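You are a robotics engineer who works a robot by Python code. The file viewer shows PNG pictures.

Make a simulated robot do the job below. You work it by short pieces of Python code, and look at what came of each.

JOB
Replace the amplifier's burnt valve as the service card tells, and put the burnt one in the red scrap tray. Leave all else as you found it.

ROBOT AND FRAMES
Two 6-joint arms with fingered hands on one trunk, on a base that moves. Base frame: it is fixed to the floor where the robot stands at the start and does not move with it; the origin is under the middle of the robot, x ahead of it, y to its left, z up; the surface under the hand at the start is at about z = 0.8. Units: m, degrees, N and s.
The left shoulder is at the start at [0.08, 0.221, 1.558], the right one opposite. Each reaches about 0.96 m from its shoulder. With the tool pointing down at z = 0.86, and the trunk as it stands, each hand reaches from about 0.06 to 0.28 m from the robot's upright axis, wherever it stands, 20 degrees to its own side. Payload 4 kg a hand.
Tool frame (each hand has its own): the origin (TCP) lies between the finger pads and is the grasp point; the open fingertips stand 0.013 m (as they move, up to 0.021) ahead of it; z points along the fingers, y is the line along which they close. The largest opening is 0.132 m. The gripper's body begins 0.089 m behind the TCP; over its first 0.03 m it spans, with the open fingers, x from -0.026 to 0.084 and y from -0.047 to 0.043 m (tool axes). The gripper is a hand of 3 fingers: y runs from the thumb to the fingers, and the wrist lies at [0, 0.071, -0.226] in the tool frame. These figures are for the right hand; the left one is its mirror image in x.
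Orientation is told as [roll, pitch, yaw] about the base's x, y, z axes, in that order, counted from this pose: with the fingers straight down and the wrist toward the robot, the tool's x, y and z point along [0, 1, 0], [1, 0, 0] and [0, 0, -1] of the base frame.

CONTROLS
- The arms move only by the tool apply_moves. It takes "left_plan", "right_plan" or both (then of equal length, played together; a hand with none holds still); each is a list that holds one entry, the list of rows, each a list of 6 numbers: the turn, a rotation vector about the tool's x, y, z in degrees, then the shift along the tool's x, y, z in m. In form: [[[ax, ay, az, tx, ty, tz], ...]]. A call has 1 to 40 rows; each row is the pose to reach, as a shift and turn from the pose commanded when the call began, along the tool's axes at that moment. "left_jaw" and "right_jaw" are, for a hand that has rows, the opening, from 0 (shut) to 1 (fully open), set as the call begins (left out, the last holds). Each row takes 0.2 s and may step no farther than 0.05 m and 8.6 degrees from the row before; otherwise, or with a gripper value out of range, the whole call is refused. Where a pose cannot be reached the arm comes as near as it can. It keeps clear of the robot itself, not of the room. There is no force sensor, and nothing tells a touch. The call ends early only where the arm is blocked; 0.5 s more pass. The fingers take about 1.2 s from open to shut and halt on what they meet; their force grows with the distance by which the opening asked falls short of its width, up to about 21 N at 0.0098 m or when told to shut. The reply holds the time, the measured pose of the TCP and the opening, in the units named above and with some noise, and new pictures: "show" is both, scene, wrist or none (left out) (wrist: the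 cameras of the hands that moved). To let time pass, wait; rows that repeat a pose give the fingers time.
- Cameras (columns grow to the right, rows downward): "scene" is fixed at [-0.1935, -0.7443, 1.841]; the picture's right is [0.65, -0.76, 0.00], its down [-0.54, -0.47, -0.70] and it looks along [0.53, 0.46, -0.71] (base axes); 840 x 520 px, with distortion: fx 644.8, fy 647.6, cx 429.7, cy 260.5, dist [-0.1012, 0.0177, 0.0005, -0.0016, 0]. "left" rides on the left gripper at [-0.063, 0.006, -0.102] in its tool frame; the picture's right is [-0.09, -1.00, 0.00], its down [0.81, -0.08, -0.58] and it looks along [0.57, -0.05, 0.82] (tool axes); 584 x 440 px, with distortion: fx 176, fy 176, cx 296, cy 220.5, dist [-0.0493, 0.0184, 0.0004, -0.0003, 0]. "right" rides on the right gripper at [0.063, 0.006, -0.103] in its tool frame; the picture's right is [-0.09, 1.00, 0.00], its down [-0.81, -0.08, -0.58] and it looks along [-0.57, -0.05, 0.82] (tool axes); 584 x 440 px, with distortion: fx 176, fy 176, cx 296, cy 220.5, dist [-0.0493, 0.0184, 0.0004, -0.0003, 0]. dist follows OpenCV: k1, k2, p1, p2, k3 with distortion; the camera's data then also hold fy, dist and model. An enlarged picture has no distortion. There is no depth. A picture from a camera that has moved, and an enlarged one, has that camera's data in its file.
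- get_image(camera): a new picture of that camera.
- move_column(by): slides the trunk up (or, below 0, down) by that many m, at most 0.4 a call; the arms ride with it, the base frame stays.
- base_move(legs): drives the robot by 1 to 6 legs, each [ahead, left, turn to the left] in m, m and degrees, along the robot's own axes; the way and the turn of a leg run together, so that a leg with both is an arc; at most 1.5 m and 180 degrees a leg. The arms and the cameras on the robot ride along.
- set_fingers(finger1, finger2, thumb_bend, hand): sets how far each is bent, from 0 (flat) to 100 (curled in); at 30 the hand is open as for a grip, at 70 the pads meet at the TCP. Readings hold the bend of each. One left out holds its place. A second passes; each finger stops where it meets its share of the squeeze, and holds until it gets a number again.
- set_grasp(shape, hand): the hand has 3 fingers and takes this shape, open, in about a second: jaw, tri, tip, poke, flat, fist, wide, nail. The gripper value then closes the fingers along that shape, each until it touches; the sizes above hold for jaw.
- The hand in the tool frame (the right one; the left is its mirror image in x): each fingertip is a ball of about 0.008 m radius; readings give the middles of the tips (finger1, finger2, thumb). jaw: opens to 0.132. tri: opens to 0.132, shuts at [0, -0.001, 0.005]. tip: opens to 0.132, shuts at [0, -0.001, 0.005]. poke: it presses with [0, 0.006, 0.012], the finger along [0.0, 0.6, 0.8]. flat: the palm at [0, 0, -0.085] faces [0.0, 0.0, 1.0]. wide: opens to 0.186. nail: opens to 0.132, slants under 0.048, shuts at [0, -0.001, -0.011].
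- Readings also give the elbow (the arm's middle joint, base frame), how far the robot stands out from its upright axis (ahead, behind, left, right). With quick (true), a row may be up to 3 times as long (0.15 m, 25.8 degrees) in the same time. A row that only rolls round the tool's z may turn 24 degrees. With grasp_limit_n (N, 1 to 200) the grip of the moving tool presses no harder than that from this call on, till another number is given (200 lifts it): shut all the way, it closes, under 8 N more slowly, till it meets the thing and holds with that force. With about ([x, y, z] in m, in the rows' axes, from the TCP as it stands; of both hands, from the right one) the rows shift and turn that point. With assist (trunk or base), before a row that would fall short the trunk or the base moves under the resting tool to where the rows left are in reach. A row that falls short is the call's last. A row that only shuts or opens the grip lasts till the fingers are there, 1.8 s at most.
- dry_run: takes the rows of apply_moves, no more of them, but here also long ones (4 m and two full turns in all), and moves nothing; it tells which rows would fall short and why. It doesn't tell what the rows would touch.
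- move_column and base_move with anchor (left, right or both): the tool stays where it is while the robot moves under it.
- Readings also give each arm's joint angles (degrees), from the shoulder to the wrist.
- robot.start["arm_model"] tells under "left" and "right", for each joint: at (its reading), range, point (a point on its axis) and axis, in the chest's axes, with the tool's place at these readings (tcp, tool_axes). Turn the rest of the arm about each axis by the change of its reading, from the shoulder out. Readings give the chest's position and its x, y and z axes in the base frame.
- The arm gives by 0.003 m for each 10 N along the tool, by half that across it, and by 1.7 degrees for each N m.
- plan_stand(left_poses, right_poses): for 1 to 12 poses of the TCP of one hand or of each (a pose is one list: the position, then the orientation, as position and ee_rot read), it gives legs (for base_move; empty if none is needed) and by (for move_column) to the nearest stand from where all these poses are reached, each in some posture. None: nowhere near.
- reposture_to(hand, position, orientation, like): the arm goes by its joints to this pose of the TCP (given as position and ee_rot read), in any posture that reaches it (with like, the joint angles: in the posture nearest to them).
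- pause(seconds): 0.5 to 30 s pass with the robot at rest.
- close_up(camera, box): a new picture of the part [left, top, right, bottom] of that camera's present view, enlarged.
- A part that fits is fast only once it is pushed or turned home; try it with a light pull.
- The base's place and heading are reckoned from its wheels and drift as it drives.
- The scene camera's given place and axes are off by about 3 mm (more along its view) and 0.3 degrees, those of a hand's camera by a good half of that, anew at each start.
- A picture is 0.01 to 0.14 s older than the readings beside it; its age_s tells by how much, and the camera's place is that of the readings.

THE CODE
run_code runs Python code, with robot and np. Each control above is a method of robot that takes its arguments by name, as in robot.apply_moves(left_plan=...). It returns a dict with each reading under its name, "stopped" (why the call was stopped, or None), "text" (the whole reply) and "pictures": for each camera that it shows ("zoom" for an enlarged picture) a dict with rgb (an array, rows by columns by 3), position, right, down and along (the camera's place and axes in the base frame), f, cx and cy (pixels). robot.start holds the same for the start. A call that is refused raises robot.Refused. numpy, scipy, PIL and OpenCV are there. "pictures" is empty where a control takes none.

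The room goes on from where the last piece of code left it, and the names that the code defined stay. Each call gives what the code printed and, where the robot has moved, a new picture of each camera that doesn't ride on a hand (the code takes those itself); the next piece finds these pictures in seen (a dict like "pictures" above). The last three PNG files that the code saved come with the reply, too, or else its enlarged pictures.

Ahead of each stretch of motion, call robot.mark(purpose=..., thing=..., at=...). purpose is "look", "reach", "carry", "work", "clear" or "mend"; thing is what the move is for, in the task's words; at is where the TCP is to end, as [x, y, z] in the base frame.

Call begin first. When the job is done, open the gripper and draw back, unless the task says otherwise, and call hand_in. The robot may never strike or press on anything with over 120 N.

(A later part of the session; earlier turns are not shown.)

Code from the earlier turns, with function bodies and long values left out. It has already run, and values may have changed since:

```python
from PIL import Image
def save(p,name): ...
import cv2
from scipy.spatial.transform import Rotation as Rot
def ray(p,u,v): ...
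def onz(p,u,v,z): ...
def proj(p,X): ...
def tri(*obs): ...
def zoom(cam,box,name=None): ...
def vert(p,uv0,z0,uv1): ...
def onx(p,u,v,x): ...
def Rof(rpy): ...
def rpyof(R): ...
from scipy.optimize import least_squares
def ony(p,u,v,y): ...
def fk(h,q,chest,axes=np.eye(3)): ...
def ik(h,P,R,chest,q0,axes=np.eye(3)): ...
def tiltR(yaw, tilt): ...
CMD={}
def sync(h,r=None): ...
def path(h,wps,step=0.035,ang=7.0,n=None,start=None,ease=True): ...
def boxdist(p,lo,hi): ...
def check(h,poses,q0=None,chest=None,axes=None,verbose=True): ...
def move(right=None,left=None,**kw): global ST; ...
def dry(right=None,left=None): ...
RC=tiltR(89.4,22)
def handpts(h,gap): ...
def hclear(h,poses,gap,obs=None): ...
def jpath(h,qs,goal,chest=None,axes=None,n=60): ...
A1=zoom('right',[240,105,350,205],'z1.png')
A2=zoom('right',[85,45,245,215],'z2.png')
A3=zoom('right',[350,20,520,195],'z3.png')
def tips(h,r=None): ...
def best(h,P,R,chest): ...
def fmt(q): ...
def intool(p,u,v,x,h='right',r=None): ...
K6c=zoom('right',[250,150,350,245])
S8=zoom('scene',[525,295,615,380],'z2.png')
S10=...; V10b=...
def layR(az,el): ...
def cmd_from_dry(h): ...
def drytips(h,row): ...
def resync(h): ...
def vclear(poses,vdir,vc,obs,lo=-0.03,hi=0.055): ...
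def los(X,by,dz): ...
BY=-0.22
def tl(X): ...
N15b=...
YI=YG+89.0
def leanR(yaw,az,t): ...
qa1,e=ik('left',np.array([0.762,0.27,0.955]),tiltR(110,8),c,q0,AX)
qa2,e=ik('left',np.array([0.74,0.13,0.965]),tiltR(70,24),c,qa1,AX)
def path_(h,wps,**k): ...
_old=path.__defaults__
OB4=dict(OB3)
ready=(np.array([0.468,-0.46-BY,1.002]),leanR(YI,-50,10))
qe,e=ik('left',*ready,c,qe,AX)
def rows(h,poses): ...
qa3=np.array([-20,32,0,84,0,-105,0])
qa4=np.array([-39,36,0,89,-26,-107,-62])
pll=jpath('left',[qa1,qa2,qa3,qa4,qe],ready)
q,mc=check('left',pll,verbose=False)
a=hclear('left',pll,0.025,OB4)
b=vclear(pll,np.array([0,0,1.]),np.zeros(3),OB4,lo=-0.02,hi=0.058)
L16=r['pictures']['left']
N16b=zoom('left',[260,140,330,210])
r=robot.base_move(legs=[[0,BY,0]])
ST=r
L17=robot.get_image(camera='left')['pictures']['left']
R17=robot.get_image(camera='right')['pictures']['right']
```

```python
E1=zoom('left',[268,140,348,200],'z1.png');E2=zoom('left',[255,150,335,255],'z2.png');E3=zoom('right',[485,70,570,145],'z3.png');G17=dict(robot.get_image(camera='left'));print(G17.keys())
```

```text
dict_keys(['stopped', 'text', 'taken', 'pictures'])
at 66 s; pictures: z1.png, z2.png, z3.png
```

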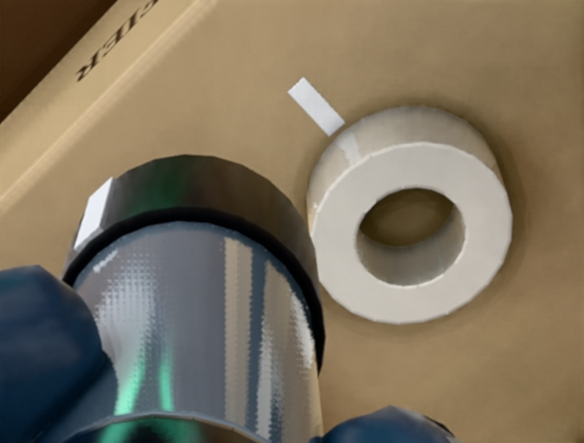

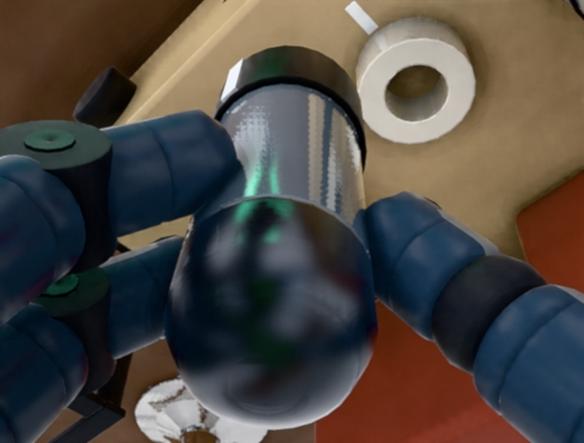

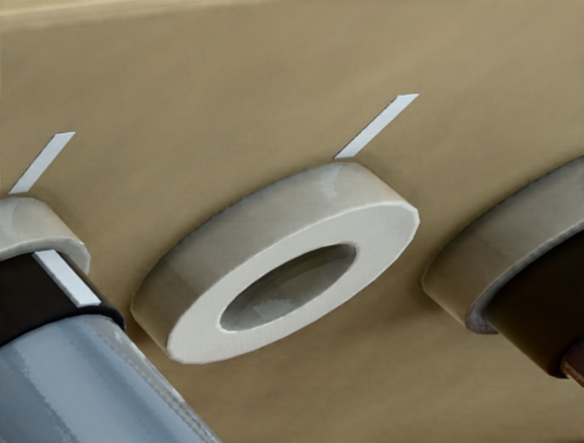

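```python
def toolcam(p,h,r=None):
    r=r or ST;P=np.array(r[h+'_position']);R=Rof(r[h+'_ee_rot']);q=dict(p)
    q['position']=R.T@(np.array(p['position'])-P)
    for k in ('right','down','along'): q[k]=R.T@np.array(p[k])
    return q
def circres(p,pts,C,n,rad):
    out=[]
    for u,v in pts:
        o,d=ray(p,u,v);X=o+d*((C-o)@n)/(d@n);out.append(np.linalg.norm(X-C)-rad)
    return out
def lineres(p,pts,C,n,rad):
    out=[]
    for u,v in pts:
        o,d=ray(p,u,v);m=np.cross(d,n);m/=np.linalg.norm(m);out.append(abs((C-o)@m)-rad)
    return out
def fitcirc(p,pts,z,r0=0.01,fixr=False):
    X=np.array([onz(p,u,v,z) for u,v in pts])[:,:2]
    s=least_squares(lambda x:np.linalg.norm(X-x[:2],axis=1)-(r0 if fixr else x[2]),np.r_[X.mean(0),r0]);return s.x,np.abs(s.fun).max()
so=[(313,240),(335,178),(405,143),(470,153),(511,215),(497,275),(440,314),(385,323),(330,295)]
si=[(357,245),(375,203),(420,187),(455,201),(466,232),(447,270),(405,286),(370,275)]
for z in (0.866,0.869,0.872): print(z,'left',fitcirc(E1,so,z,0.02),fitcirc(E1,si,z),'right',fitcirc(E3,[(220,322),(240,292),(300,255),(345,243),(356,255),(330,290),(270,321),(232,331)],z))
print('old right',fitcirc(V10b,[(220,195),(240,158),(275,148),(310,164),(324,195),(305,230),(272,240),(236,226)],0.869))
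print('scene',fitcirc(S10,[(362,320),(372,297),(396,291),(420,302),(429,323),(417,341),(394,345),(372,337)],0.8665))
T1,T2=toolcam(E1,'left'),toolcam(E2,'left');print(T1['position'])
def vres(x):
    n=np.array([x[3],x[4],1.]);n/=np.linalg.norm(n);C=x[:3]
    r_=circres(T1,[(113,178),(145,163),(185,155),(222,159),(258,174),(290,200)],C,n,0.0165)
    r_+=circres(T1,[(140,214),(185,207),(225,213),(262,231),(300,265),(64,280),(324,340)],C-0.024*n,n,0.0165)
    r_+=lineres(T2,[(168,300),(376,290),(180,245),(371,250)],C,n,0.0153)
    o,d=ray(T2,275,428);D=C-0.0805*n;r_.append(np.linalg.norm(np.cross(D-o,d))-0.0153)
    r_.append(0.3*(C[2]-0.061))
    return r_
s=least_squares(vres,[0,0,0.06,0,0]);print(s.x,np.degrees(s.x[3:]),s.fun*1000);VF=s.x
C=VF[:3];n=np.r_[VF[3:],1];n/=np.linalg.norm(n)
for (u,v),hh in (((105,186),0.002),((84,240),0.022)):
    o,d=ray(T1,u,v);Cc=C-hh*n;X=o+d*((Cc-o)@n)/(d@n)-Cc;w=Rof([0,0,YI])@X;print('stripe az',np.degrees(np.arctan2(w[1],w[0])),np.linalg.norm(X))
a_,b_=onz(E1,296,85,0.853),onz(E1,337,129,0.853);print('mark',a_,b_,np.degrees(np.arctan2(*(a_-b_)[1::-1])))
```

```text
0.866 left (array([ 0.5273, -0.4635,  0.0196]), np.float64(0.000493868967460509)) (array([ 0.5274, -0.4636,  0.0108]), np.float64(0.00027076609714679276)) right (array([ 0.5339, -0.4513,  0.0107]), np.float64(0.0007108395964695868))
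0.869 left (array([ 0.5257, -0.4627,  0.0194]), np.float64(0.0004873247673957172)) (array([ 0.5259, -0.4628,  0.0106]), np.float64(0.0002671782066197975)) right (array([ 0.5314, -0.4556,  0.0105]), np.float64(0.0007009116711593159))
0.872 left (array([ 0.5242, -0.4619,  0.0191]), np.float64(0.0004807805673168325)) (array([ 0.5244, -0.4619,  0.0105]), np.float64(0.0002635903160890449)) right (array([ 0.5289, -0.4599,  0.0104]), np.float64(0.0006909837458297687))
old right (array([ 0.533 , -0.4587,  0.0108]), np.float64(0.0003674964476631723))
scene (array([ 0.5288, -0.4598,  0.0105]), np.float64(0.0004340023683996625))
[-0.0655  0.0059 -0.1015]
[-0.0018  0.0015  0.0624  0.0206 -0.0224] [ 1.1825 -1.2828] [ 0.1349 -0.2371 -0.2961 -0.2972 -0.1994  0.1057  0.33    0.3818  0.3506
  0.1715  0.2009 -0.1814 -0.1143 -0.6373 -0.4338 -0.0285 -0.42    0.0619
  0.4225]
stripe az 176.07621568952803 0.016839316012119222
stripe az 178.761742605222 0.01704009804557104
mark [ 0.4934 -0.4628  0.853 ] [ 0.5055 -0.4628  0.853 ] 179.5543265353195
at 66 s; pictures: none, as the robot has not moved
```

```python
def alignR(n_tool,yaw):
    R=Rof([0,0,yaw]);w=R@n_tool;ax=np.cross(w,[0,0,-1.]);return Rot.from_rotvec(ax/np.linalg.norm(ax)*np.arcsin(np.linalg.norm(ax))).as_matrix()@R
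RI=alignR(n,221.0);SK=np.array([0.5249,-0.4622,0.871])
PI=SK+[0,0,0.018]-RI@C;print(PI,rpyof(RI))
pll=path('left',[(PI+[-0.016,0,0.03],leanR(220.7,-50,3)),(PI+[-0.001,0,0.01],RI),(PI,RI)],step=0.016)
check('left',pll);d=robot.dry_run(left_plan=rows('left',pll))['text'];print(d)
if 'every row' in d:
    robot.mark(purpose='carry',thing='new valve',at=PI.tolist())
    r=move(left=pll)
    E4=zoom('left',[260,135,340,195],'z1.png');E5=zoom('right',[485,70,584,170],'z2.png');S18=zoom('scene',[535,315,600,370],'z3.png')
```

```text
[ 0.5292 -0.4627  0.9513] [  -1.1824   -1.2823 -138.9868]
0 [ 0.48  -0.461  0.999] [ -56.   41.   82.  -44. -112. -102.] err 0.0000 wrist [ 0.405 -0.481  1.222] cab 0.130
1 [ 0.494 -0.462  0.994] [ -55.   43.   77.  -44. -111. -102.] err 0.0000 wrist [ 0.424 -0.489  1.218] cab 0.114
2 [ 0.508 -0.463  0.985] [ -54.   45.   71.  -43. -110. -102.] err 0.0000 wrist [ 0.444 -0.496  1.211] cab 0.100
3 [ 0.52  -0.463  0.975] [ -53.   48.   65.  -42. -108. -101.] err 0.0000 wrist [ 0.464 -0.503  1.201] cab 0.087
4 [ 0.528 -0.463  0.963] [ -52.   50.   58.  -41. -107. -100.] err 0.0000 wrist [ 0.48  -0.508  1.19 ] cab 0.081
5 [ 0.529 -0.463  0.951] [ -52.   50.   57.  -40. -105.  -99.] err 0.0000 wrist [ 0.483 -0.509  1.178] cab 0.088
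every row is in reach
left fingertips at the last pose, as now bent (base frame): [[0.509, -0.464, 0.947], [0.524, -0.483, 0.947], [0.544, -0.449, 0.948]]
left t 68.0 pos [0.5283, -0.463, 0.9519] err [-0.0009 -0.0003  0.0006] roterr [ 0.   0.3 -0.1] gap 0.0225 q [-51.8, 49.4, 0.0, 58.0, -40.3, -106.1, -99.9]
at 68 s; pictures: scene, z1.png, z2.png, z3.png
```

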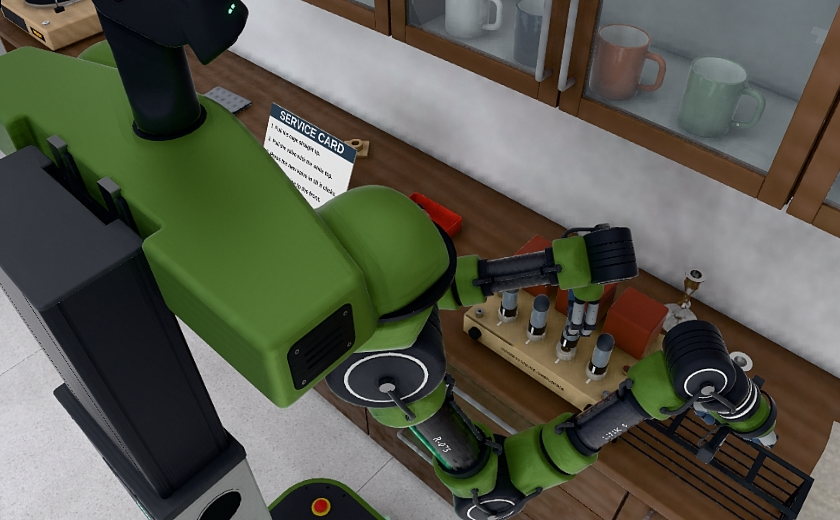

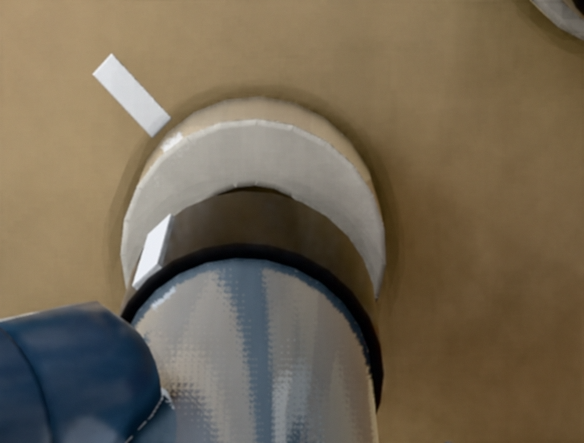

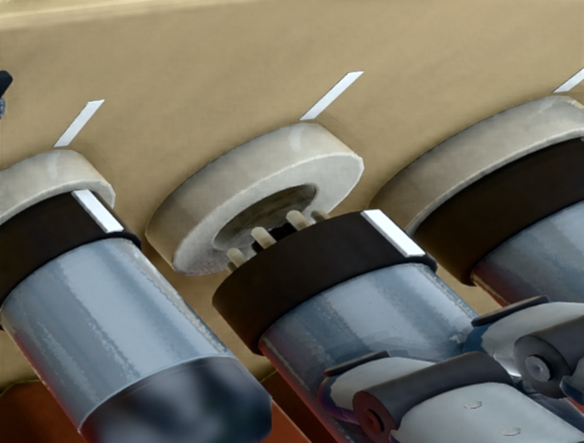

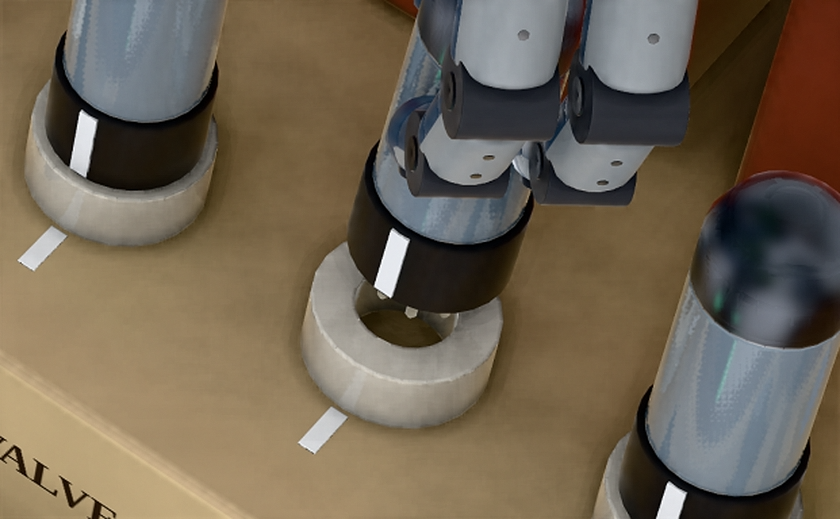

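```python
sL=fitcirc(E4,[(123,250),(140,182),(200,132),(255,120),(310,134),(360,180),(385,250)],0.871,0.0193,True)
sR=fitcirc(E5,[(172,265),(200,222),(270,178),(335,155),(362,158),(355,188),(200,275)],0.872,0.0193,True)
sS=fitcirc(S18,[(311,300),(325,345),(370,374),(420,381),(470,367),(498,335),(325,258)],0.8665,0.0193,True)
print(sL,sR,sS)
cs=[np.r_[sL[0][:2],0.871],np.r_[sR[0][:2],0.872],np.r_[sS[0][:2],0.8665]]
bot=[[(172,213),(205,195),(245,187),(285,194),(320,211),(350,240)],[(212,297),(235,272),(275,245),(320,223),(362,211)],[(347,240),(357,272),(385,298),(430,313),(470,310),(500,295)]]
top=[[(200,252),(245,245),(285,251),(325,272),(122,316),(383,385)],[(257,340),(290,305),(345,274),(400,259),(436,268)],[(364,180),(378,215),(410,240),(455,250),(495,241),(528,212)]]
def res(x):
    nn=np.array([x[3],x[4],1.]);nn/=np.linalg.norm(nn);o=[]
    for p,c_,b_,t_ in zip((E4,E5,S18),cs,bot,top):
        o+=circres(p,b_,c_+x[:3],nn,0.0165)+circres(p,t_,c_+x[:3]+x[5]*nn,nn,0.0165)
    return o
s=least_squares(res,[0,0,0.018,0,0,0.024]);print('offset mm',s.x[:3]*1000,'tilt',np.degrees(s.x[3:5]),s.x[5],np.abs(s.fun).max()*1000)
nn=np.r_[s.x[3:5],1];nn/=np.linalg.norm(nn)
def saz(p,c_,uv,hh):
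    o,d=ray(p,*uv);Cc=c_+s.x[:3]+hh*nn
    a=(o-Cc)-((o-Cc)@nn)*nn;b=d-(d@nn)*nn
    t=np.roots([b@b,2*a@b,a@a-0.0169**2]);t=t.real.min();w=a+t*b;return np.degrees(np.arctan2(w[1],w[0]))%360
print('stripe',saz(E4,cs[0],(151,252),0.012),saz(E5,cs[1],(393,233),0.012),saz(S18,cs[2],(392,263),0.012))
s_=s
# reference: seated valve 2 in the scene
m2=fitcirc(S18,[(47,120),(58,155),(85,178),(130,190),(170,184),(200,162)],0.8665,0.0165,True);print(m2)
class Z: x=np.zeros(6)
s=Z;nn=np.array([0,0,1.]);print('ref stripe',saz(S18,np.r_[m2[0][:2],0.8665],(83,143),0.012));s=s_
```

```text
(array([ 0.5243, -0.4621,  0.0193]), np.float64(0.00028348046412031425)) (array([ 0.5294, -0.4596,  0.0193]), np.float64(0.0006554564779385451)) (array([ 0.5286, -0.4595,  0.0193]), np.float64(0.0008074096169327742))
offset mm [ 1.226  -0.9617 19.1622] tilt [ 1.0829 -1.6806] 0.01920805928084268 1.341610386852654
stripe 180.07326423488811 178.8308403937095 180.8548015640756
(array([ 0.5299, -0.3917,  0.0165]), np.float64(0.00015165456833992133))
ref stripe 177.64005605714144
at 68 s; pictures: none, as the robot has not moved
```

```python
def ring(img,p,C_,rad,col,nn=np.array([0,0,1.])):
    a=np.cross(nn,[0,1,0]);a/=np.linalg.norm(a);b=np.cross(nn,a);t=np.linspace(0,2*np.pi,90)
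    uv=proj(p,C_+rad*(np.outer(np.cos(t),a)+np.outer(np.sin(t),b)))
    for u,v in uv: cv2.circle(img,(int(round(u)),int(round(v))),1,col,-1)
for i,(p,c_) in enumerate(zip((E4,E5,S18),cs)):
    im=(255*(p['rgb']/255.)**0.6).astype(np.uint8).copy()
    ring(im,p,c_,0.0193,(0,255,0));ring(im,p,c_,0.0106,(0,255,0));ring(im,p,c_+[0,0,0.019],0.0165,(255,0,0));ring(im,p,c_+[0,0,0.039],0.0165,(255,255,0))
    if i==2:
        c2=np.r_[m2[0][:2],0.8665];ring(im,p,c2,0.0165,(255,0,0));ring(im,p,c2+[0,0,0.02],0.0165,(255,255,0))
    Image.fromarray(im).save('z%d.png'%(i+1))
```

```text
at 68 s; pictures: z1.png, z2.png, z3.png
```

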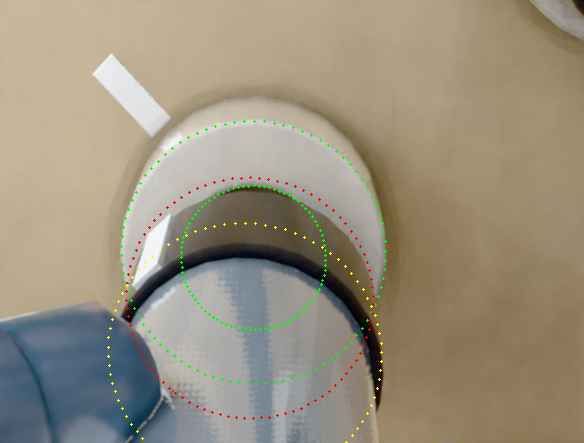

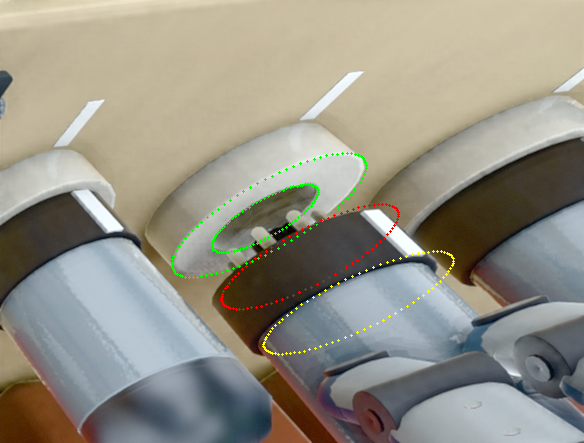

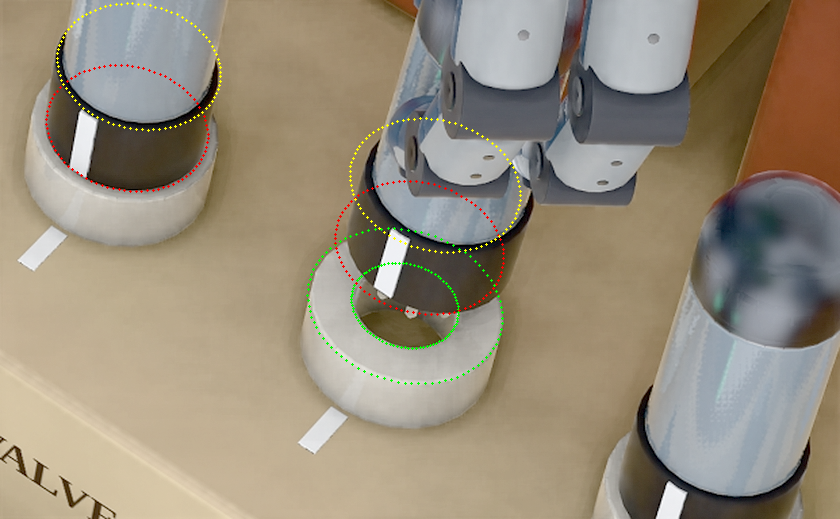

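```python
def pixres(p,pts,C_,nn,rad):
    a=np.cross(nn,[0,1,0]);a/=np.linalg.norm(a);b=np.cross(nn,a);t=np.linspace(0,2*np.pi,1440)
    uv=proj(p,C_+rad*(np.outer(np.cos(t),a)+np.outer(np.sin(t),b)));sc=np.linalg.norm(C_-p['position'])/p['f'];o=[]
    for q_ in pts:
        d=np.linalg.norm(uv-q_,axis=1);i=d.argmin();tg=uv[(i+1)%1439]-uv[i-1];tg/=np.linalg.norm(tg)
        o.append(float(tg[0]*(q_[1]-uv[i][1])-tg[1]*(q_[0]-uv[i][0]))*sc)
    return o
limb=[[(122,316),(383,385),(378,330)],[(212,300),(228,328),(247,349),(436,262),(410,235)],[(348,232),(356,200),(364,172),(519,262),(526,235),(533,208)]]
glass=[[],[(275,368),(300,400),(460,298)],[(385,120),(400,70),(412,30)]]
def res(x):
    nn=np.array([x[3],x[4],1.]);nn/=np.linalg.norm(nn);o=[]
    for p,c_,b_,t_,l_,g_ in zip((E4,E5,S18),cs,bot,top,limb,glass):
        o+=pixres(p,b_,c_+x[:3],nn,x[6])+pixres(p,t_,c_+x[:3]+x[5]*nn,nn,x[6])+lineres(p,l_,c_+x[:3],nn,x[6])+lineres(p,g_,c_+x[:3],nn,0.0152)
    return o
s=least_squares(res,[0.001,-0.002,0.018,0,0,0.021,0.0165],diff_step=1e-3,x_scale=[1e-3,1e-3,1e-3,1e-2,1e-2,1e-3,1e-3],jac='3-point') 
def fit(res,x0,h):
    x=np.array(x0,float)
    for it in range(12):
        f=np.array(res(x));J=np.array([(np.array(res(x+np.eye(len(x))[i]*h[i]))-np.array(res(x-np.eye(len(x))[i]*h[i])))/(2*h[i]) for i in range(len(x))]).T
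        x=x-np.linalg.lstsq(J,f,rcond=None)[0]
    return x,np.array(res(x))
x,f=fit(res,[0.001,-0.002,0.018,0,0,0.021,0.0165],[1e-4]*3+[2e-3]*2+[1e-4]*2)
print('offset mm',x[:3]*1000,'tilt',np.degrees(x[3:5]),x[5:],(f*1000).round(1))
s.x=x;nn=np.r_[x[3:5],1];nn/=np.linalg.norm(nn)
print('stripe',saz(E4,cs[0],(151,252),0.0105),saz(E5,cs[1],(393,233),0.0105),saz(S18,cs[2],(392,263),0.0105))
```

```text
offset mm [ 1.4353 -1.2733 19.1839] tilt [ 0.5744 -1.4677] [0.0195 0.0165] [ 0.8  0.9  1.   0.8  0.6  0.5 -0.2 -0.1  0.  -0.  -0.2  0.6 -0.3  0.3
  0.4  0.4 -0.6 -0.7 -0.3  0.1 -2.2  0.4  1.5  0.2 -0.9 -0.8  0.3  0.2
  0.1  0.4 -0.2  0.1 -0.2 -0.3  0.2  0.3  0.2  0.2  0.7 -0.3 -0.  -0.1
 -0.6 -1.1 -0.2 -0.8 -0.6 -0.6  1.   0.7  0.5 -0.5 -0.6 -0.7]
stripe 179.93532661565453 177.00994720249568 179.78946745152342
at 68 s; pictures: none, as the robot has not moved
```

```python
def adjust(h,pt_tool,shift,rotdeg):
    P,R=CMD[h];X=P+R@pt_tool;R2=Rot.from_rotvec(np.radians(rotdeg)).as_matrix()@R
    return (X+np.array(shift)-R2@pt_tool,R2)
g=adjust('left',C,[-0.0013,0.0018,-0.0065],[-0.9,-0.4,0])
robot.mark(purpose='carry',thing='new valve',at=g[0].tolist())
r=move(left=[(g[0]+[0,0,0.003],g[1]),g])
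E6=zoom('left',[260,135,340,195]);E7=zoom('right',[485,70,584,170]);S19=zoom('scene',[535,315,600,370])
def overlay(ps,h_,cs=cs):
    for i,(p,c_) in enumerate(zip(ps,cs)):
        im=(255*(p['rgb']/255.)**0.6).astype(np.uint8).copy()
        ring(im,p,c_,0.0193,(0,255,0));ring(im,p,c_+[0,0,h_],0.0165,(255,0,0));ring(im,p,c_+[0,0,h_+0.02],0.0165,(255,255,0))
        Image.fromarray(im).save('z%d.png'%(i+1))
overlay((E6,E7,S19),0.0125)
```

```text
left t 68.8 pos [0.5271, -0.4602, 0.9449] err [-0.0003 -0.0003  0.0001] roterr [ 0.2 -0.  -0.1] gap 0.0225 q [-51.8, 47.8, 0.0, 60.2, -40.3, -105.7, -99.6]
at 69 s; pictures: scene, z1.png, z2.png, z3.png
```

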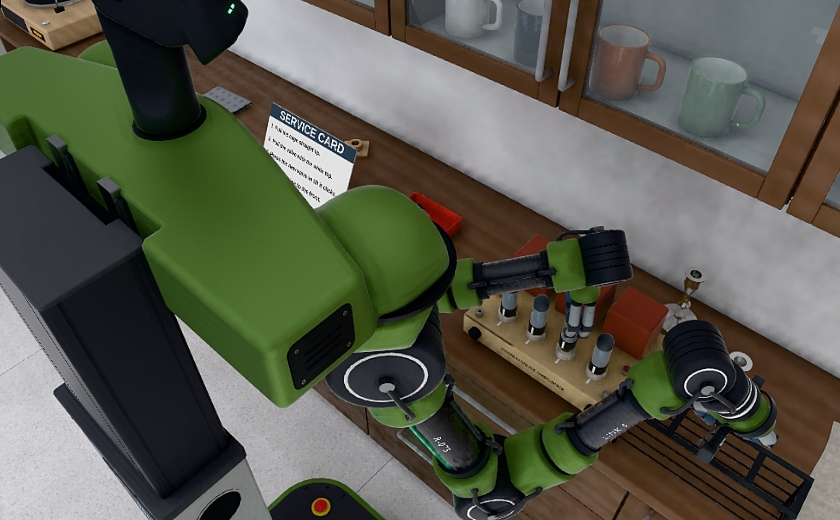

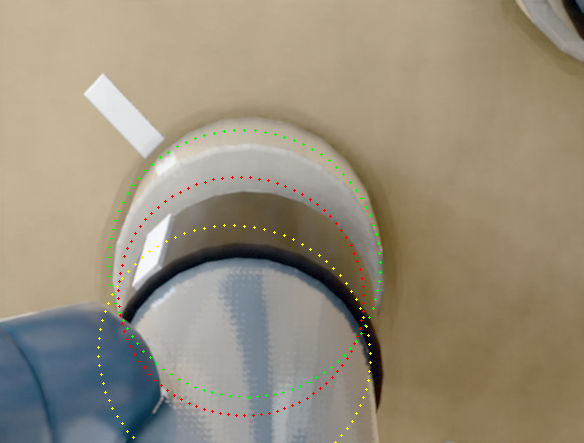

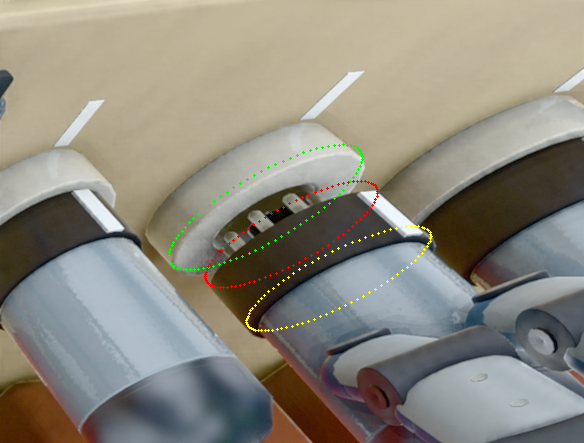

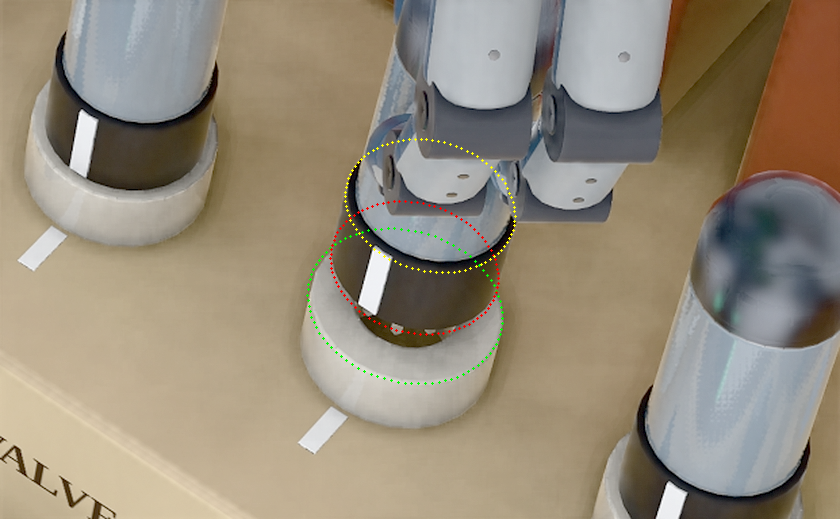

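```python
P0_,RI2=CMD['left'];P0_=P0_+[-0.0005,0,0]
robot.mark(purpose='work',thing='new valve',at=(P0_-[0,0,0.018]).tolist())
r=move(left=[(P0_-[0,0,dz],RI2) for dz in (0.002,0.0045,0.007,0.010,0.013,0.0155,0.018)])
E8=zoom('left',[260,135,340,195],'z1.png');E9=zoom('right',[485,70,584,170],'z2.png');S20=zoom('scene',[535,315,600,370],'z3.png');print(r['left_fingertips'])
```

```text
left t 70.4 pos [0.527, -0.4602, 0.9328] err [ 0.0001 -0.0003  0.006 ] roterr [ 0.  -0.1 -0.1] gap 0.0231 q [-51.8, 47.2, 0.0, 58.9, -39.9, -104.2, -98.3]
[[-0.0123, 0.0161, 0.0051], [0.0125, 0.0178, 0.0046], [-0.0001, -0.0203, 0.0024]]
at 70 s; pictures: scene, z1.png, z2.png, z3.png
```

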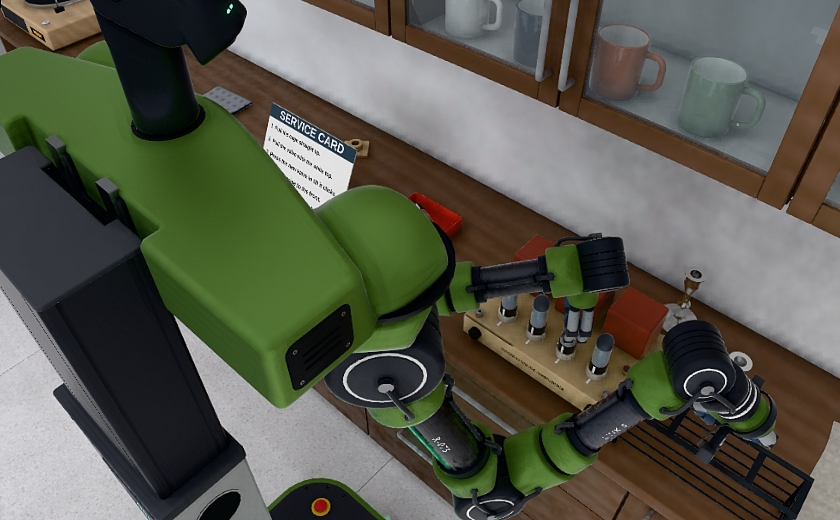

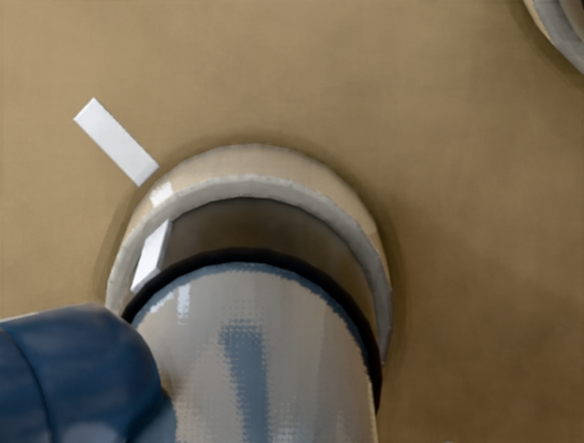

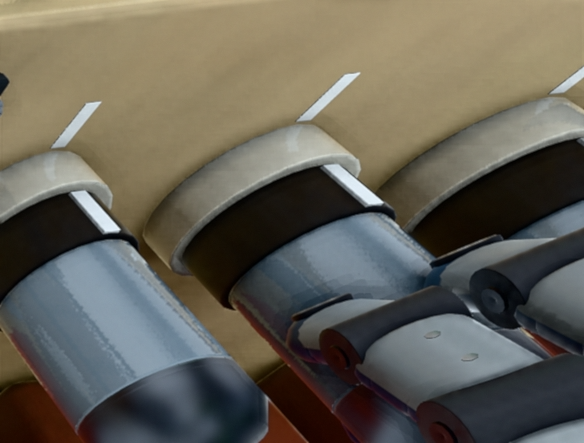

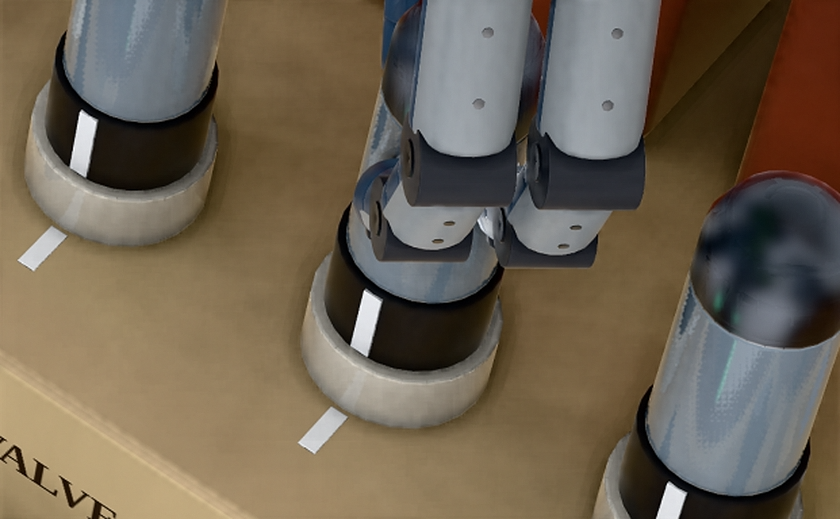

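```python
def stripe(p,box):
    x0,y0,x1,y1=box;a=p['rgb'][y0:y1,x0:x1].astype(float).min(2);m=a>200
    n_,lab,st,ce=cv2.connectedComponentsWithStats(m.astype(np.uint8));i=1+st[1:,4].argmax()
    return ce[i]+[x0,y0],st[i]
o8,_=stripe(S8,(350,300,390,358));X8=onz(S8,*o8,0.877);print('old stripe in this view',proj(S20,X8),'new',stripe(S20,(340,280,395,365)))
Pp=CMD['left'][0]
robot.mark(purpose='work',thing='new valve',at=(Pp+[0,0,0.0078]).tolist())
r=move(left=[(Pp+[0,0,dz],RI2) for dz in (0.004,0.0078)])
S21=zoom('scene',[535,315,600,370],'z3.png');print('pull',stripe(S21,(340,275,395,365)))
E10=zoom('right',[485,70,584,170],'z2.png')
```

```text
old stripe in this view [[366.6795 324.6682]] new (array([365.3922, 322.2971]), array([  11,   11,   30,   65, 1020], dtype=int32))
left t 71.0 pos [0.5271, -0.4602, 0.9333] err [ 0.0002 -0.0003 -0.0013] roterr [ 0.2  0.1 -0.1] gap 0.0228 q [-51.8, 47.4, 0.0, 58.9, -39.9, -104.5, -98.5]
pull (array([365.5868, 323.0108]), array([  11,   17,   29,   65, 1014], dtype=int32))
at 71 s; pictures: scene, z3.png, z2.png
```

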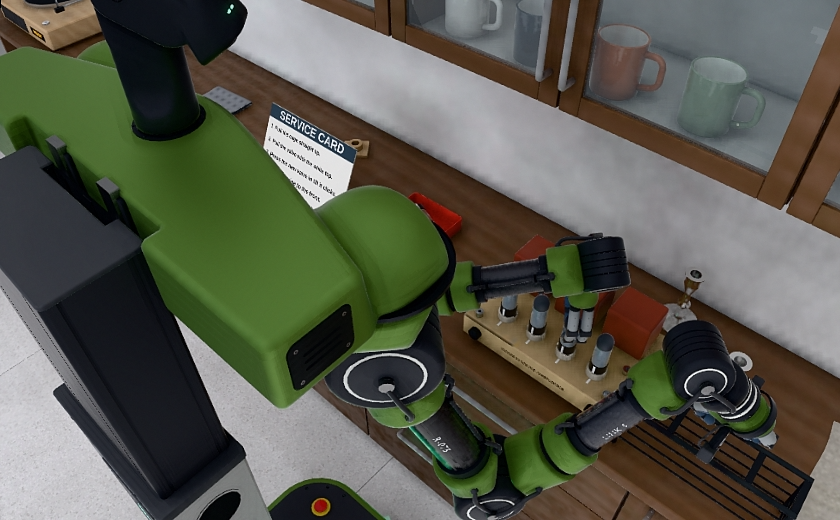

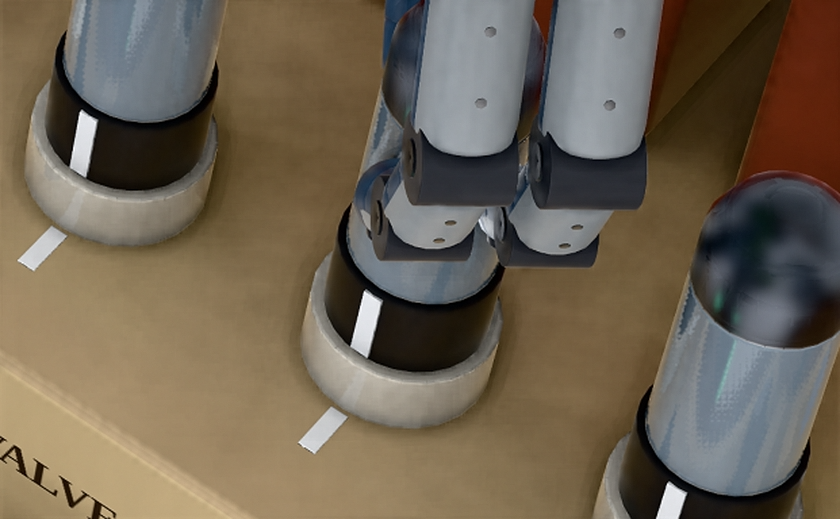

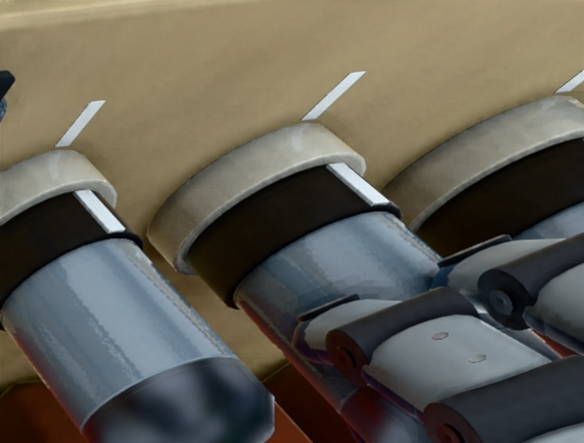

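```python
def blob(p,box,th=200):
    x0,y0,x1,y1=box;a=p['rgb'][y0:y1,x0:x1].astype(float).min(2);m=a>th
    n_,lab,st,ce=cv2.connectedComponentsWithStats(m.astype(np.uint8));i=1+st[1:,4].argmax()
    return ce[i]+[x0,y0]
for p,bs,bm in ((S8,(350,300,390,358),(320,380,360,420)),(S21,(340,275,395,365),(290,400,352,460))):
    a=onx(p,*blob(p,bs,170),0.512);b=onz(p,*blob(p,bm,180),0.85);print(a,b,(a-b)*1000)
for p,bs,bm in ((S21,(65,100,105,185),(10,220,72,280)),):
    a=onx(p,*blob(p,bs,170),0.513);b=onz(p,*blob(p,bm,180),0.85);print('valve2',a,b,(a-b)*1000)
```

```text
[ 0.512  -0.4594  0.8768] [ 0.5023 -0.4589  0.85  ] [ 9.6986 -0.5485 26.7621]
[ 0.512  -0.4592  0.8767] [ 0.5031 -0.459   0.85  ] [ 8.8558 -0.1453 26.714 ]
valve2 [ 0.513  -0.391   0.8767] [ 0.5039 -0.3904  0.85  ] [ 9.0715 -0.5209 26.6611]
at 71 s; pictures: none, as the robot has not moved
```

```python
K7c=zoom('right',[260,105,330,185]);K7a=zoom('right',[120,55,250,195],'z2.png');K7b=zoom('right',[370,30,480,175],'z3.png')
Image.fromarray(np.hstack([K6c['rgb'],K7c['rgb']])).save('z1.png');print(K7c['position'],K7a['position'],K7b['position'],R17['position'])
```

```text
[ 0.3591 -0.7603  1.0803] [ 0.3591 -0.7603  1.0803] [ 0.3591 -0.7603  1.0803] [ 0.358  -0.7592  1.0808]
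at 71 s; pictures: z2.png, z3.png, z1.png
```

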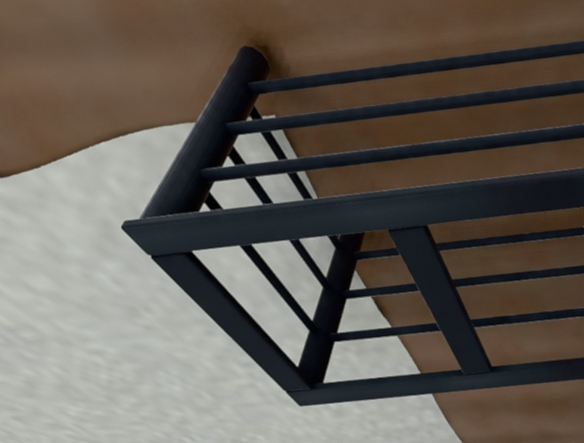

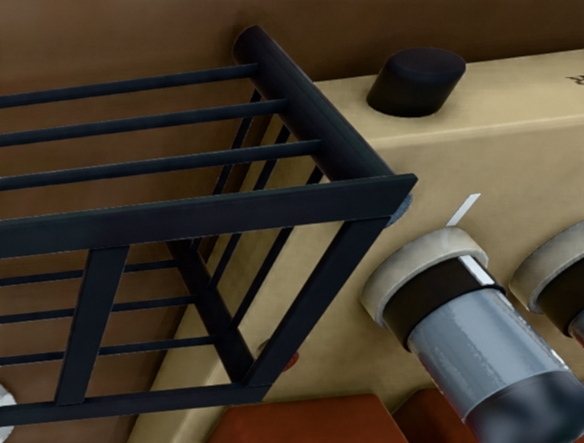

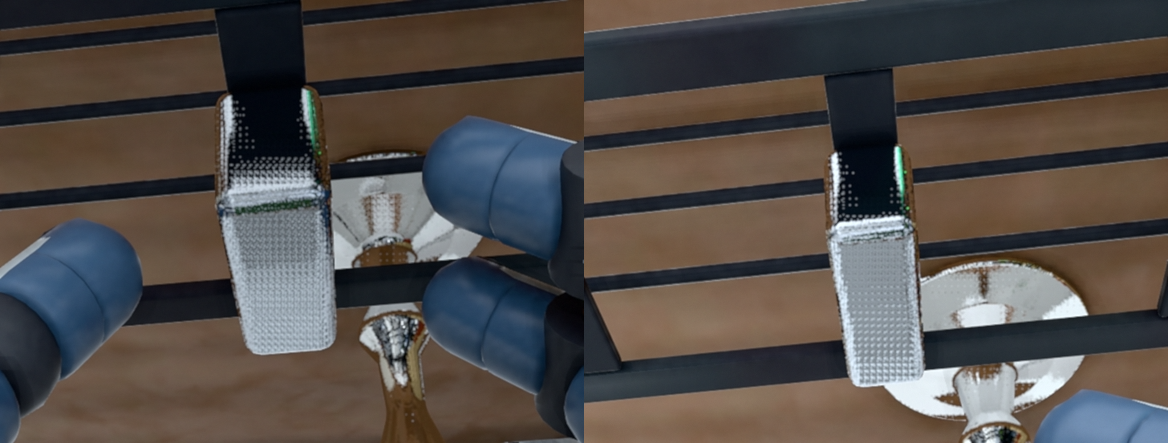

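```python
LX,LY=0.0423,0.1525
MOD={'FR':[-LX,-LY,0],'FL':[-LX,LY,0],'RL':[LX,LY,0],'RR':[LX,-LY,0],'gRL':[0.02,0.008,0.023],'gRR':[0.02,-0.008,0.023],'gFR':[-0.02,-0.008,0.023],'gFL':[-0.02,0.008,0.023],
     'pFR':[-0.03625,-0.1465,-0.115],'pFL':[-0.03625,0.1465,-0.115],'pRR':[0.03625,-0.1465,-0.115],'pRL':[0.03625,0.1465,-0.115]}
def pnp(obs,x0):
    def res(x):
        R=Rot.from_rotvec(x[3:]).as_matrix();o=[]
        for p,k,u,v in obs:
            X=x[:3]+R@np.array(MOD[k]);o+=list((proj(p,X)[0]-[u,v])*np.linalg.norm(X-p['position'])/p['f'])
        return o
    s=least_squares(res,np.r_[x0,0,0,0]);print('pose',s.x[:3],'rot',np.degrees(s.x[3:]).round(2),'res mm',(s.fun*1000).round(1));return s.x
seat=pnp([(A3,'FL',475,181),(A3,'RL',296,406),(A2,'RR',303,415),(A2,'FR',107,238),(A1,'gRL',339,397),(A1,'gRR',267,402),(A1,'gFR',244,250),(A1,'gFL',331,242)],[0.53,-0.426,0.98])
cg=pnp([(K7a,'FR',121,226),(K7a,'RR',300,406),(K7b,'FL',418,178),(K7b,'RL',264,400),(K7c,'gRL',340,381),(K7c,'gRR',267,388),(K7c,'gFR',244,237),(K7c,'gFL',332,230)],[0.49,-0.765,0.92])
print([tri((K6c,*a),(K7c,*b))[0] for a,b in [((335,348),(340,381)),((247,355),(267,388)),((218,209),(244,237)),((330,198),(332,230))]])
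print(proj(K7a,cg[:3]+Rot.from_rotvec(cg[3:]).as_matrix()@np.array(MOD['pFR'])),proj(K7b,cg[:3]+Rot.from_rotvec(cg[3:]).as_matrix()@np.array(MOD['pFL'])))
```

```text
pose [ 0.528  -0.4259  0.9831] rot [-0.21 -0.53 -0.89] res mm [ 0.6  0.  -1.1  0.6  0.4  0.5 -0.   0.2  0.3 -0.4 -0.  -0.1 -0.6 -0.5
  0.3 -0.6]
pose [ 0.4925 -0.766   0.9199] rot [-0.08  0.37 -0.57] res mm [-0.1  1.1  0.5  0.1  1.2  0.2 -1.8  0.9  0.5 -0.1 -0.1 -0.1 -0.6 -1.1
  0.2 -1.6]
[array([ 0.5112, -0.7571,  0.9441]), array([ 0.5137, -0.7727,  0.9421]), array([ 0.4778, -0.7724,  0.9388]), array([ 0.475 , -0.7564,  0.9421])]
[[256.6147  58.7384]] [[246.1575  39.6357]]
at 71 s; pictures: none, as the robot has not moved
```

```python
c=np.array(ST['chest position'])
Pn=np.array([CMD['left'][0][0],CMD['left'][0][1],0.9335])
lpark=(np.array([0.455,-0.11,1.0]),leanR(214,-20,12))
up=path('left',[(Pn+[0,0,0.042],RI2),(Pn+[-0.008,0.015,0.072],leanR(220,-45,5)),([0.485,-0.30,1.01],leanR(217,-35,12)),lpark],step=0.035,start=(Pn,RI2))
pll=[(Pn,RI2)]+up
OB5=dict(OB4);OB5['v3']=([0.513,-0.475,0.8],[0.544,-0.445,0.967])
check('left',pll);print(hclear('left',pll[4:],0.044,OB5));print(fmt(best('left',*lpark,c+[0,0,0.19])))
GC2=np.array([0.4913,-0.7657,0.9352])
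pr=path('right',[(GC2+[-0.006,0,0.04],tiltR(89.4,23)),(GC2,RC)],n=len(pll))
print(check('right',pr,verbose=False))
d=robot.dry_run(left_plan=rows('left',pll),right_plan=rows('right',pr))['text'];print(d)
```

```text
0 [ 0.527 -0.46   0.934] [ -51.   48.   58.  -40. -104.  -98.] err 0.0000 wrist [ 0.479 -0.503  1.161] cab 0.103
1 [ 0.527 -0.46   0.957] [ -51.   49.   60.  -40. -106. -100.] err 0.0000 wrist [ 0.479 -0.503  1.184] cab 0.086
2 [ 0.526 -0.459  0.982] [ -51.   49.   64.  -41. -108. -102.] err 0.0000 wrist [ 0.475 -0.5    1.209] cab 0.074
3 [ 0.519 -0.445  1.005] [ -52.   45.   76.  -44. -110. -106.] err 0.0000 wrist [ 0.451 -0.476  1.23 ] cab 0.085
4 [ 0.512 -0.423  1.007] [ -51.   40.   84.  -45. -111. -109.] err 0.0000 wrist [ 0.438 -0.451  1.23 ] cab 0.097
5 [ 0.504 -0.392  1.009] [ -50.   36.   93.  -45. -112. -112.] err 0.0000 wrist [ 0.424 -0.417  1.23 ] cab 0.103
6 [ 0.496 -0.355  1.01 ] [ -48.   30.  102.  -46. -112. -116.] err 0.0000 wrist [ 0.41  -0.376  1.229] cab 0.113
7 [ 0.488 -0.317  1.01 ] [ -46.   25.  110.  -45. -111. -119.] err 0.0000 wrist [ 0.396 -0.334  1.227] cab 0.125
8 [ 0.482 -0.282  1.01 ] [ -44.   21.  117.  -45. -111. -122.] err 0.0000 wrist [ 0.386 -0.298  1.226] cab 0.134
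9 [ 0.476 -0.248  1.009] [ -41.   18.  122.  -44. -111. -126.] err 0.0000 wrist [ 0.379 -0.266  1.224] cab 0.142
10 [ 0.47  -0.216  1.008] [ -38.   15.  127.  -43. -110. -129.] err 0.0000 wrist [ 0.372 -0.235  1.222] cab 0.153
11 [ 0.465 -0.186  1.006] [ -35.   12.  130.  -42. -109. -132.] err 0.0000 wrist [ 0.366 -0.206  1.22 ] cab 0.167
12 [ 0.461 -0.158  1.004] [ -32.    9.  134.  -40. -108. -134.] err 0.0000 wrist [ 0.361 -0.179  1.217] cab 0.174
13 [ 0.458 -0.132  1.002] [ -29.    7.  136.  -38. -106. -136.] err 0.0000 wrist [ 0.357 -0.155  1.215] cab 0.179
14 [ 0.455 -0.11   1.   ] [ -26.    5.  138.  -36. -105. -139.] err 0.0000 wrist [ 0.353 -0.134  1.212] cab 0.183
{'v1': (np.float64(0.031), 2), 'v2': (np.float64(0.028), 0), 'v4': (np.float64(0.064), 0), 'trafo': (np.float64(0.072), 0), 'chassis': (np.float64(0.122), 0), 'tray': (np.float64(0.202), 10), 'card': (np.float64(0.168), 10), 'wall': (np.float64(0.316), 0), 'cage2': (np.float64(0.158), 0), 'holder': (np.float64(0.497), 10), 'v3': (np.float64(0.031), 0)}
[-25, -11, 118, -36, -75, -118]
(array([  37.33  ,   12.4111,    0.    ,  114.1248,  -20.0875,  -86.0581,
       -124.7674]), 0.1533033570063975)
every row is in reach
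left fingertips at the last pose, as now bent (base frame): [[0.437, -0.109, 0.991], [0.448, -0.13, 0.995], [0.472, -0.099, 1.0]]
right fingertips at the last pose, as now bent (base frame): [[0.482, -0.739, 0.927], [0.504, -0.739, 0.936], [0.492, -0.793, 0.932]]
at 71 s; pictures: scene
```

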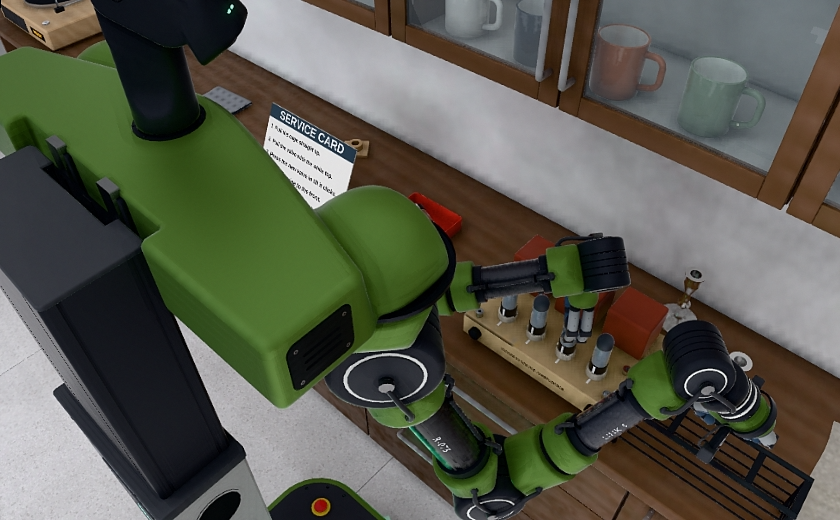

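```python
robot.mark(purpose='clear',thing='new valve',at=lpark[0].tolist())
r=move(left=[CMD['left']],left_jaw=0.33)
pll=up;pr=path('right',[(GC2+[-0.006,0,0.04],tiltR(89.4,23)),(GC2,RC)],n=len(pll))
robot.mark(purpose='reach',thing='cage (the left hand draws back from the new valve)',at=GC2.tolist())
r=move(left=pll,right=pr,show='wrist')
R22=r['pictures']['right'];L22=r['pictures']['left'];Image.fromarray(np.hstack([L22['rgb'],R22['rgb']])).save('l.png')
K8c=zoom('right',[240,150,360,260],'z1.png');S22=zoom('scene',[490,265,630,395],'z2.png');print(tips('right'))
```

```text
left t 72.1 pos [0.5278, -0.4602, 0.9351] err [ 0.0009 -0.0003  0.0005] roterr [ 0.2  0.1 -0.1] gap 0.0443 q [-51.8, 47.4, 0.0, 59.2, -40.1, -104.7, -98.6]
right t 76.3 pos [0.491, -0.7648, 0.9352] err [-0.0003  0.0009  0.    ] roterr [0.1 0.2 0.2] gap 0.0393 q [37.9, 12.1, 0.0, 114.9, -19.5, -86.5, -125.3]
left t 76.3 pos [0.4553, -0.1103, 1.0006] err [ 0.0003 -0.0003  0.0006] roterr [0.1 0.2 0. ] gap 0.0431 q [-26.5, 5.1, 0.0, 139.0, -36.9, -105.7, -138.7]
[[ 0.4823 -0.7386  0.9261]
 [ 0.5039 -0.7379  0.9358]
 [ 0.492  -0.7927  0.9322]]
at 76 s; pictures: scene, l.png, z1.png, z2.png
```

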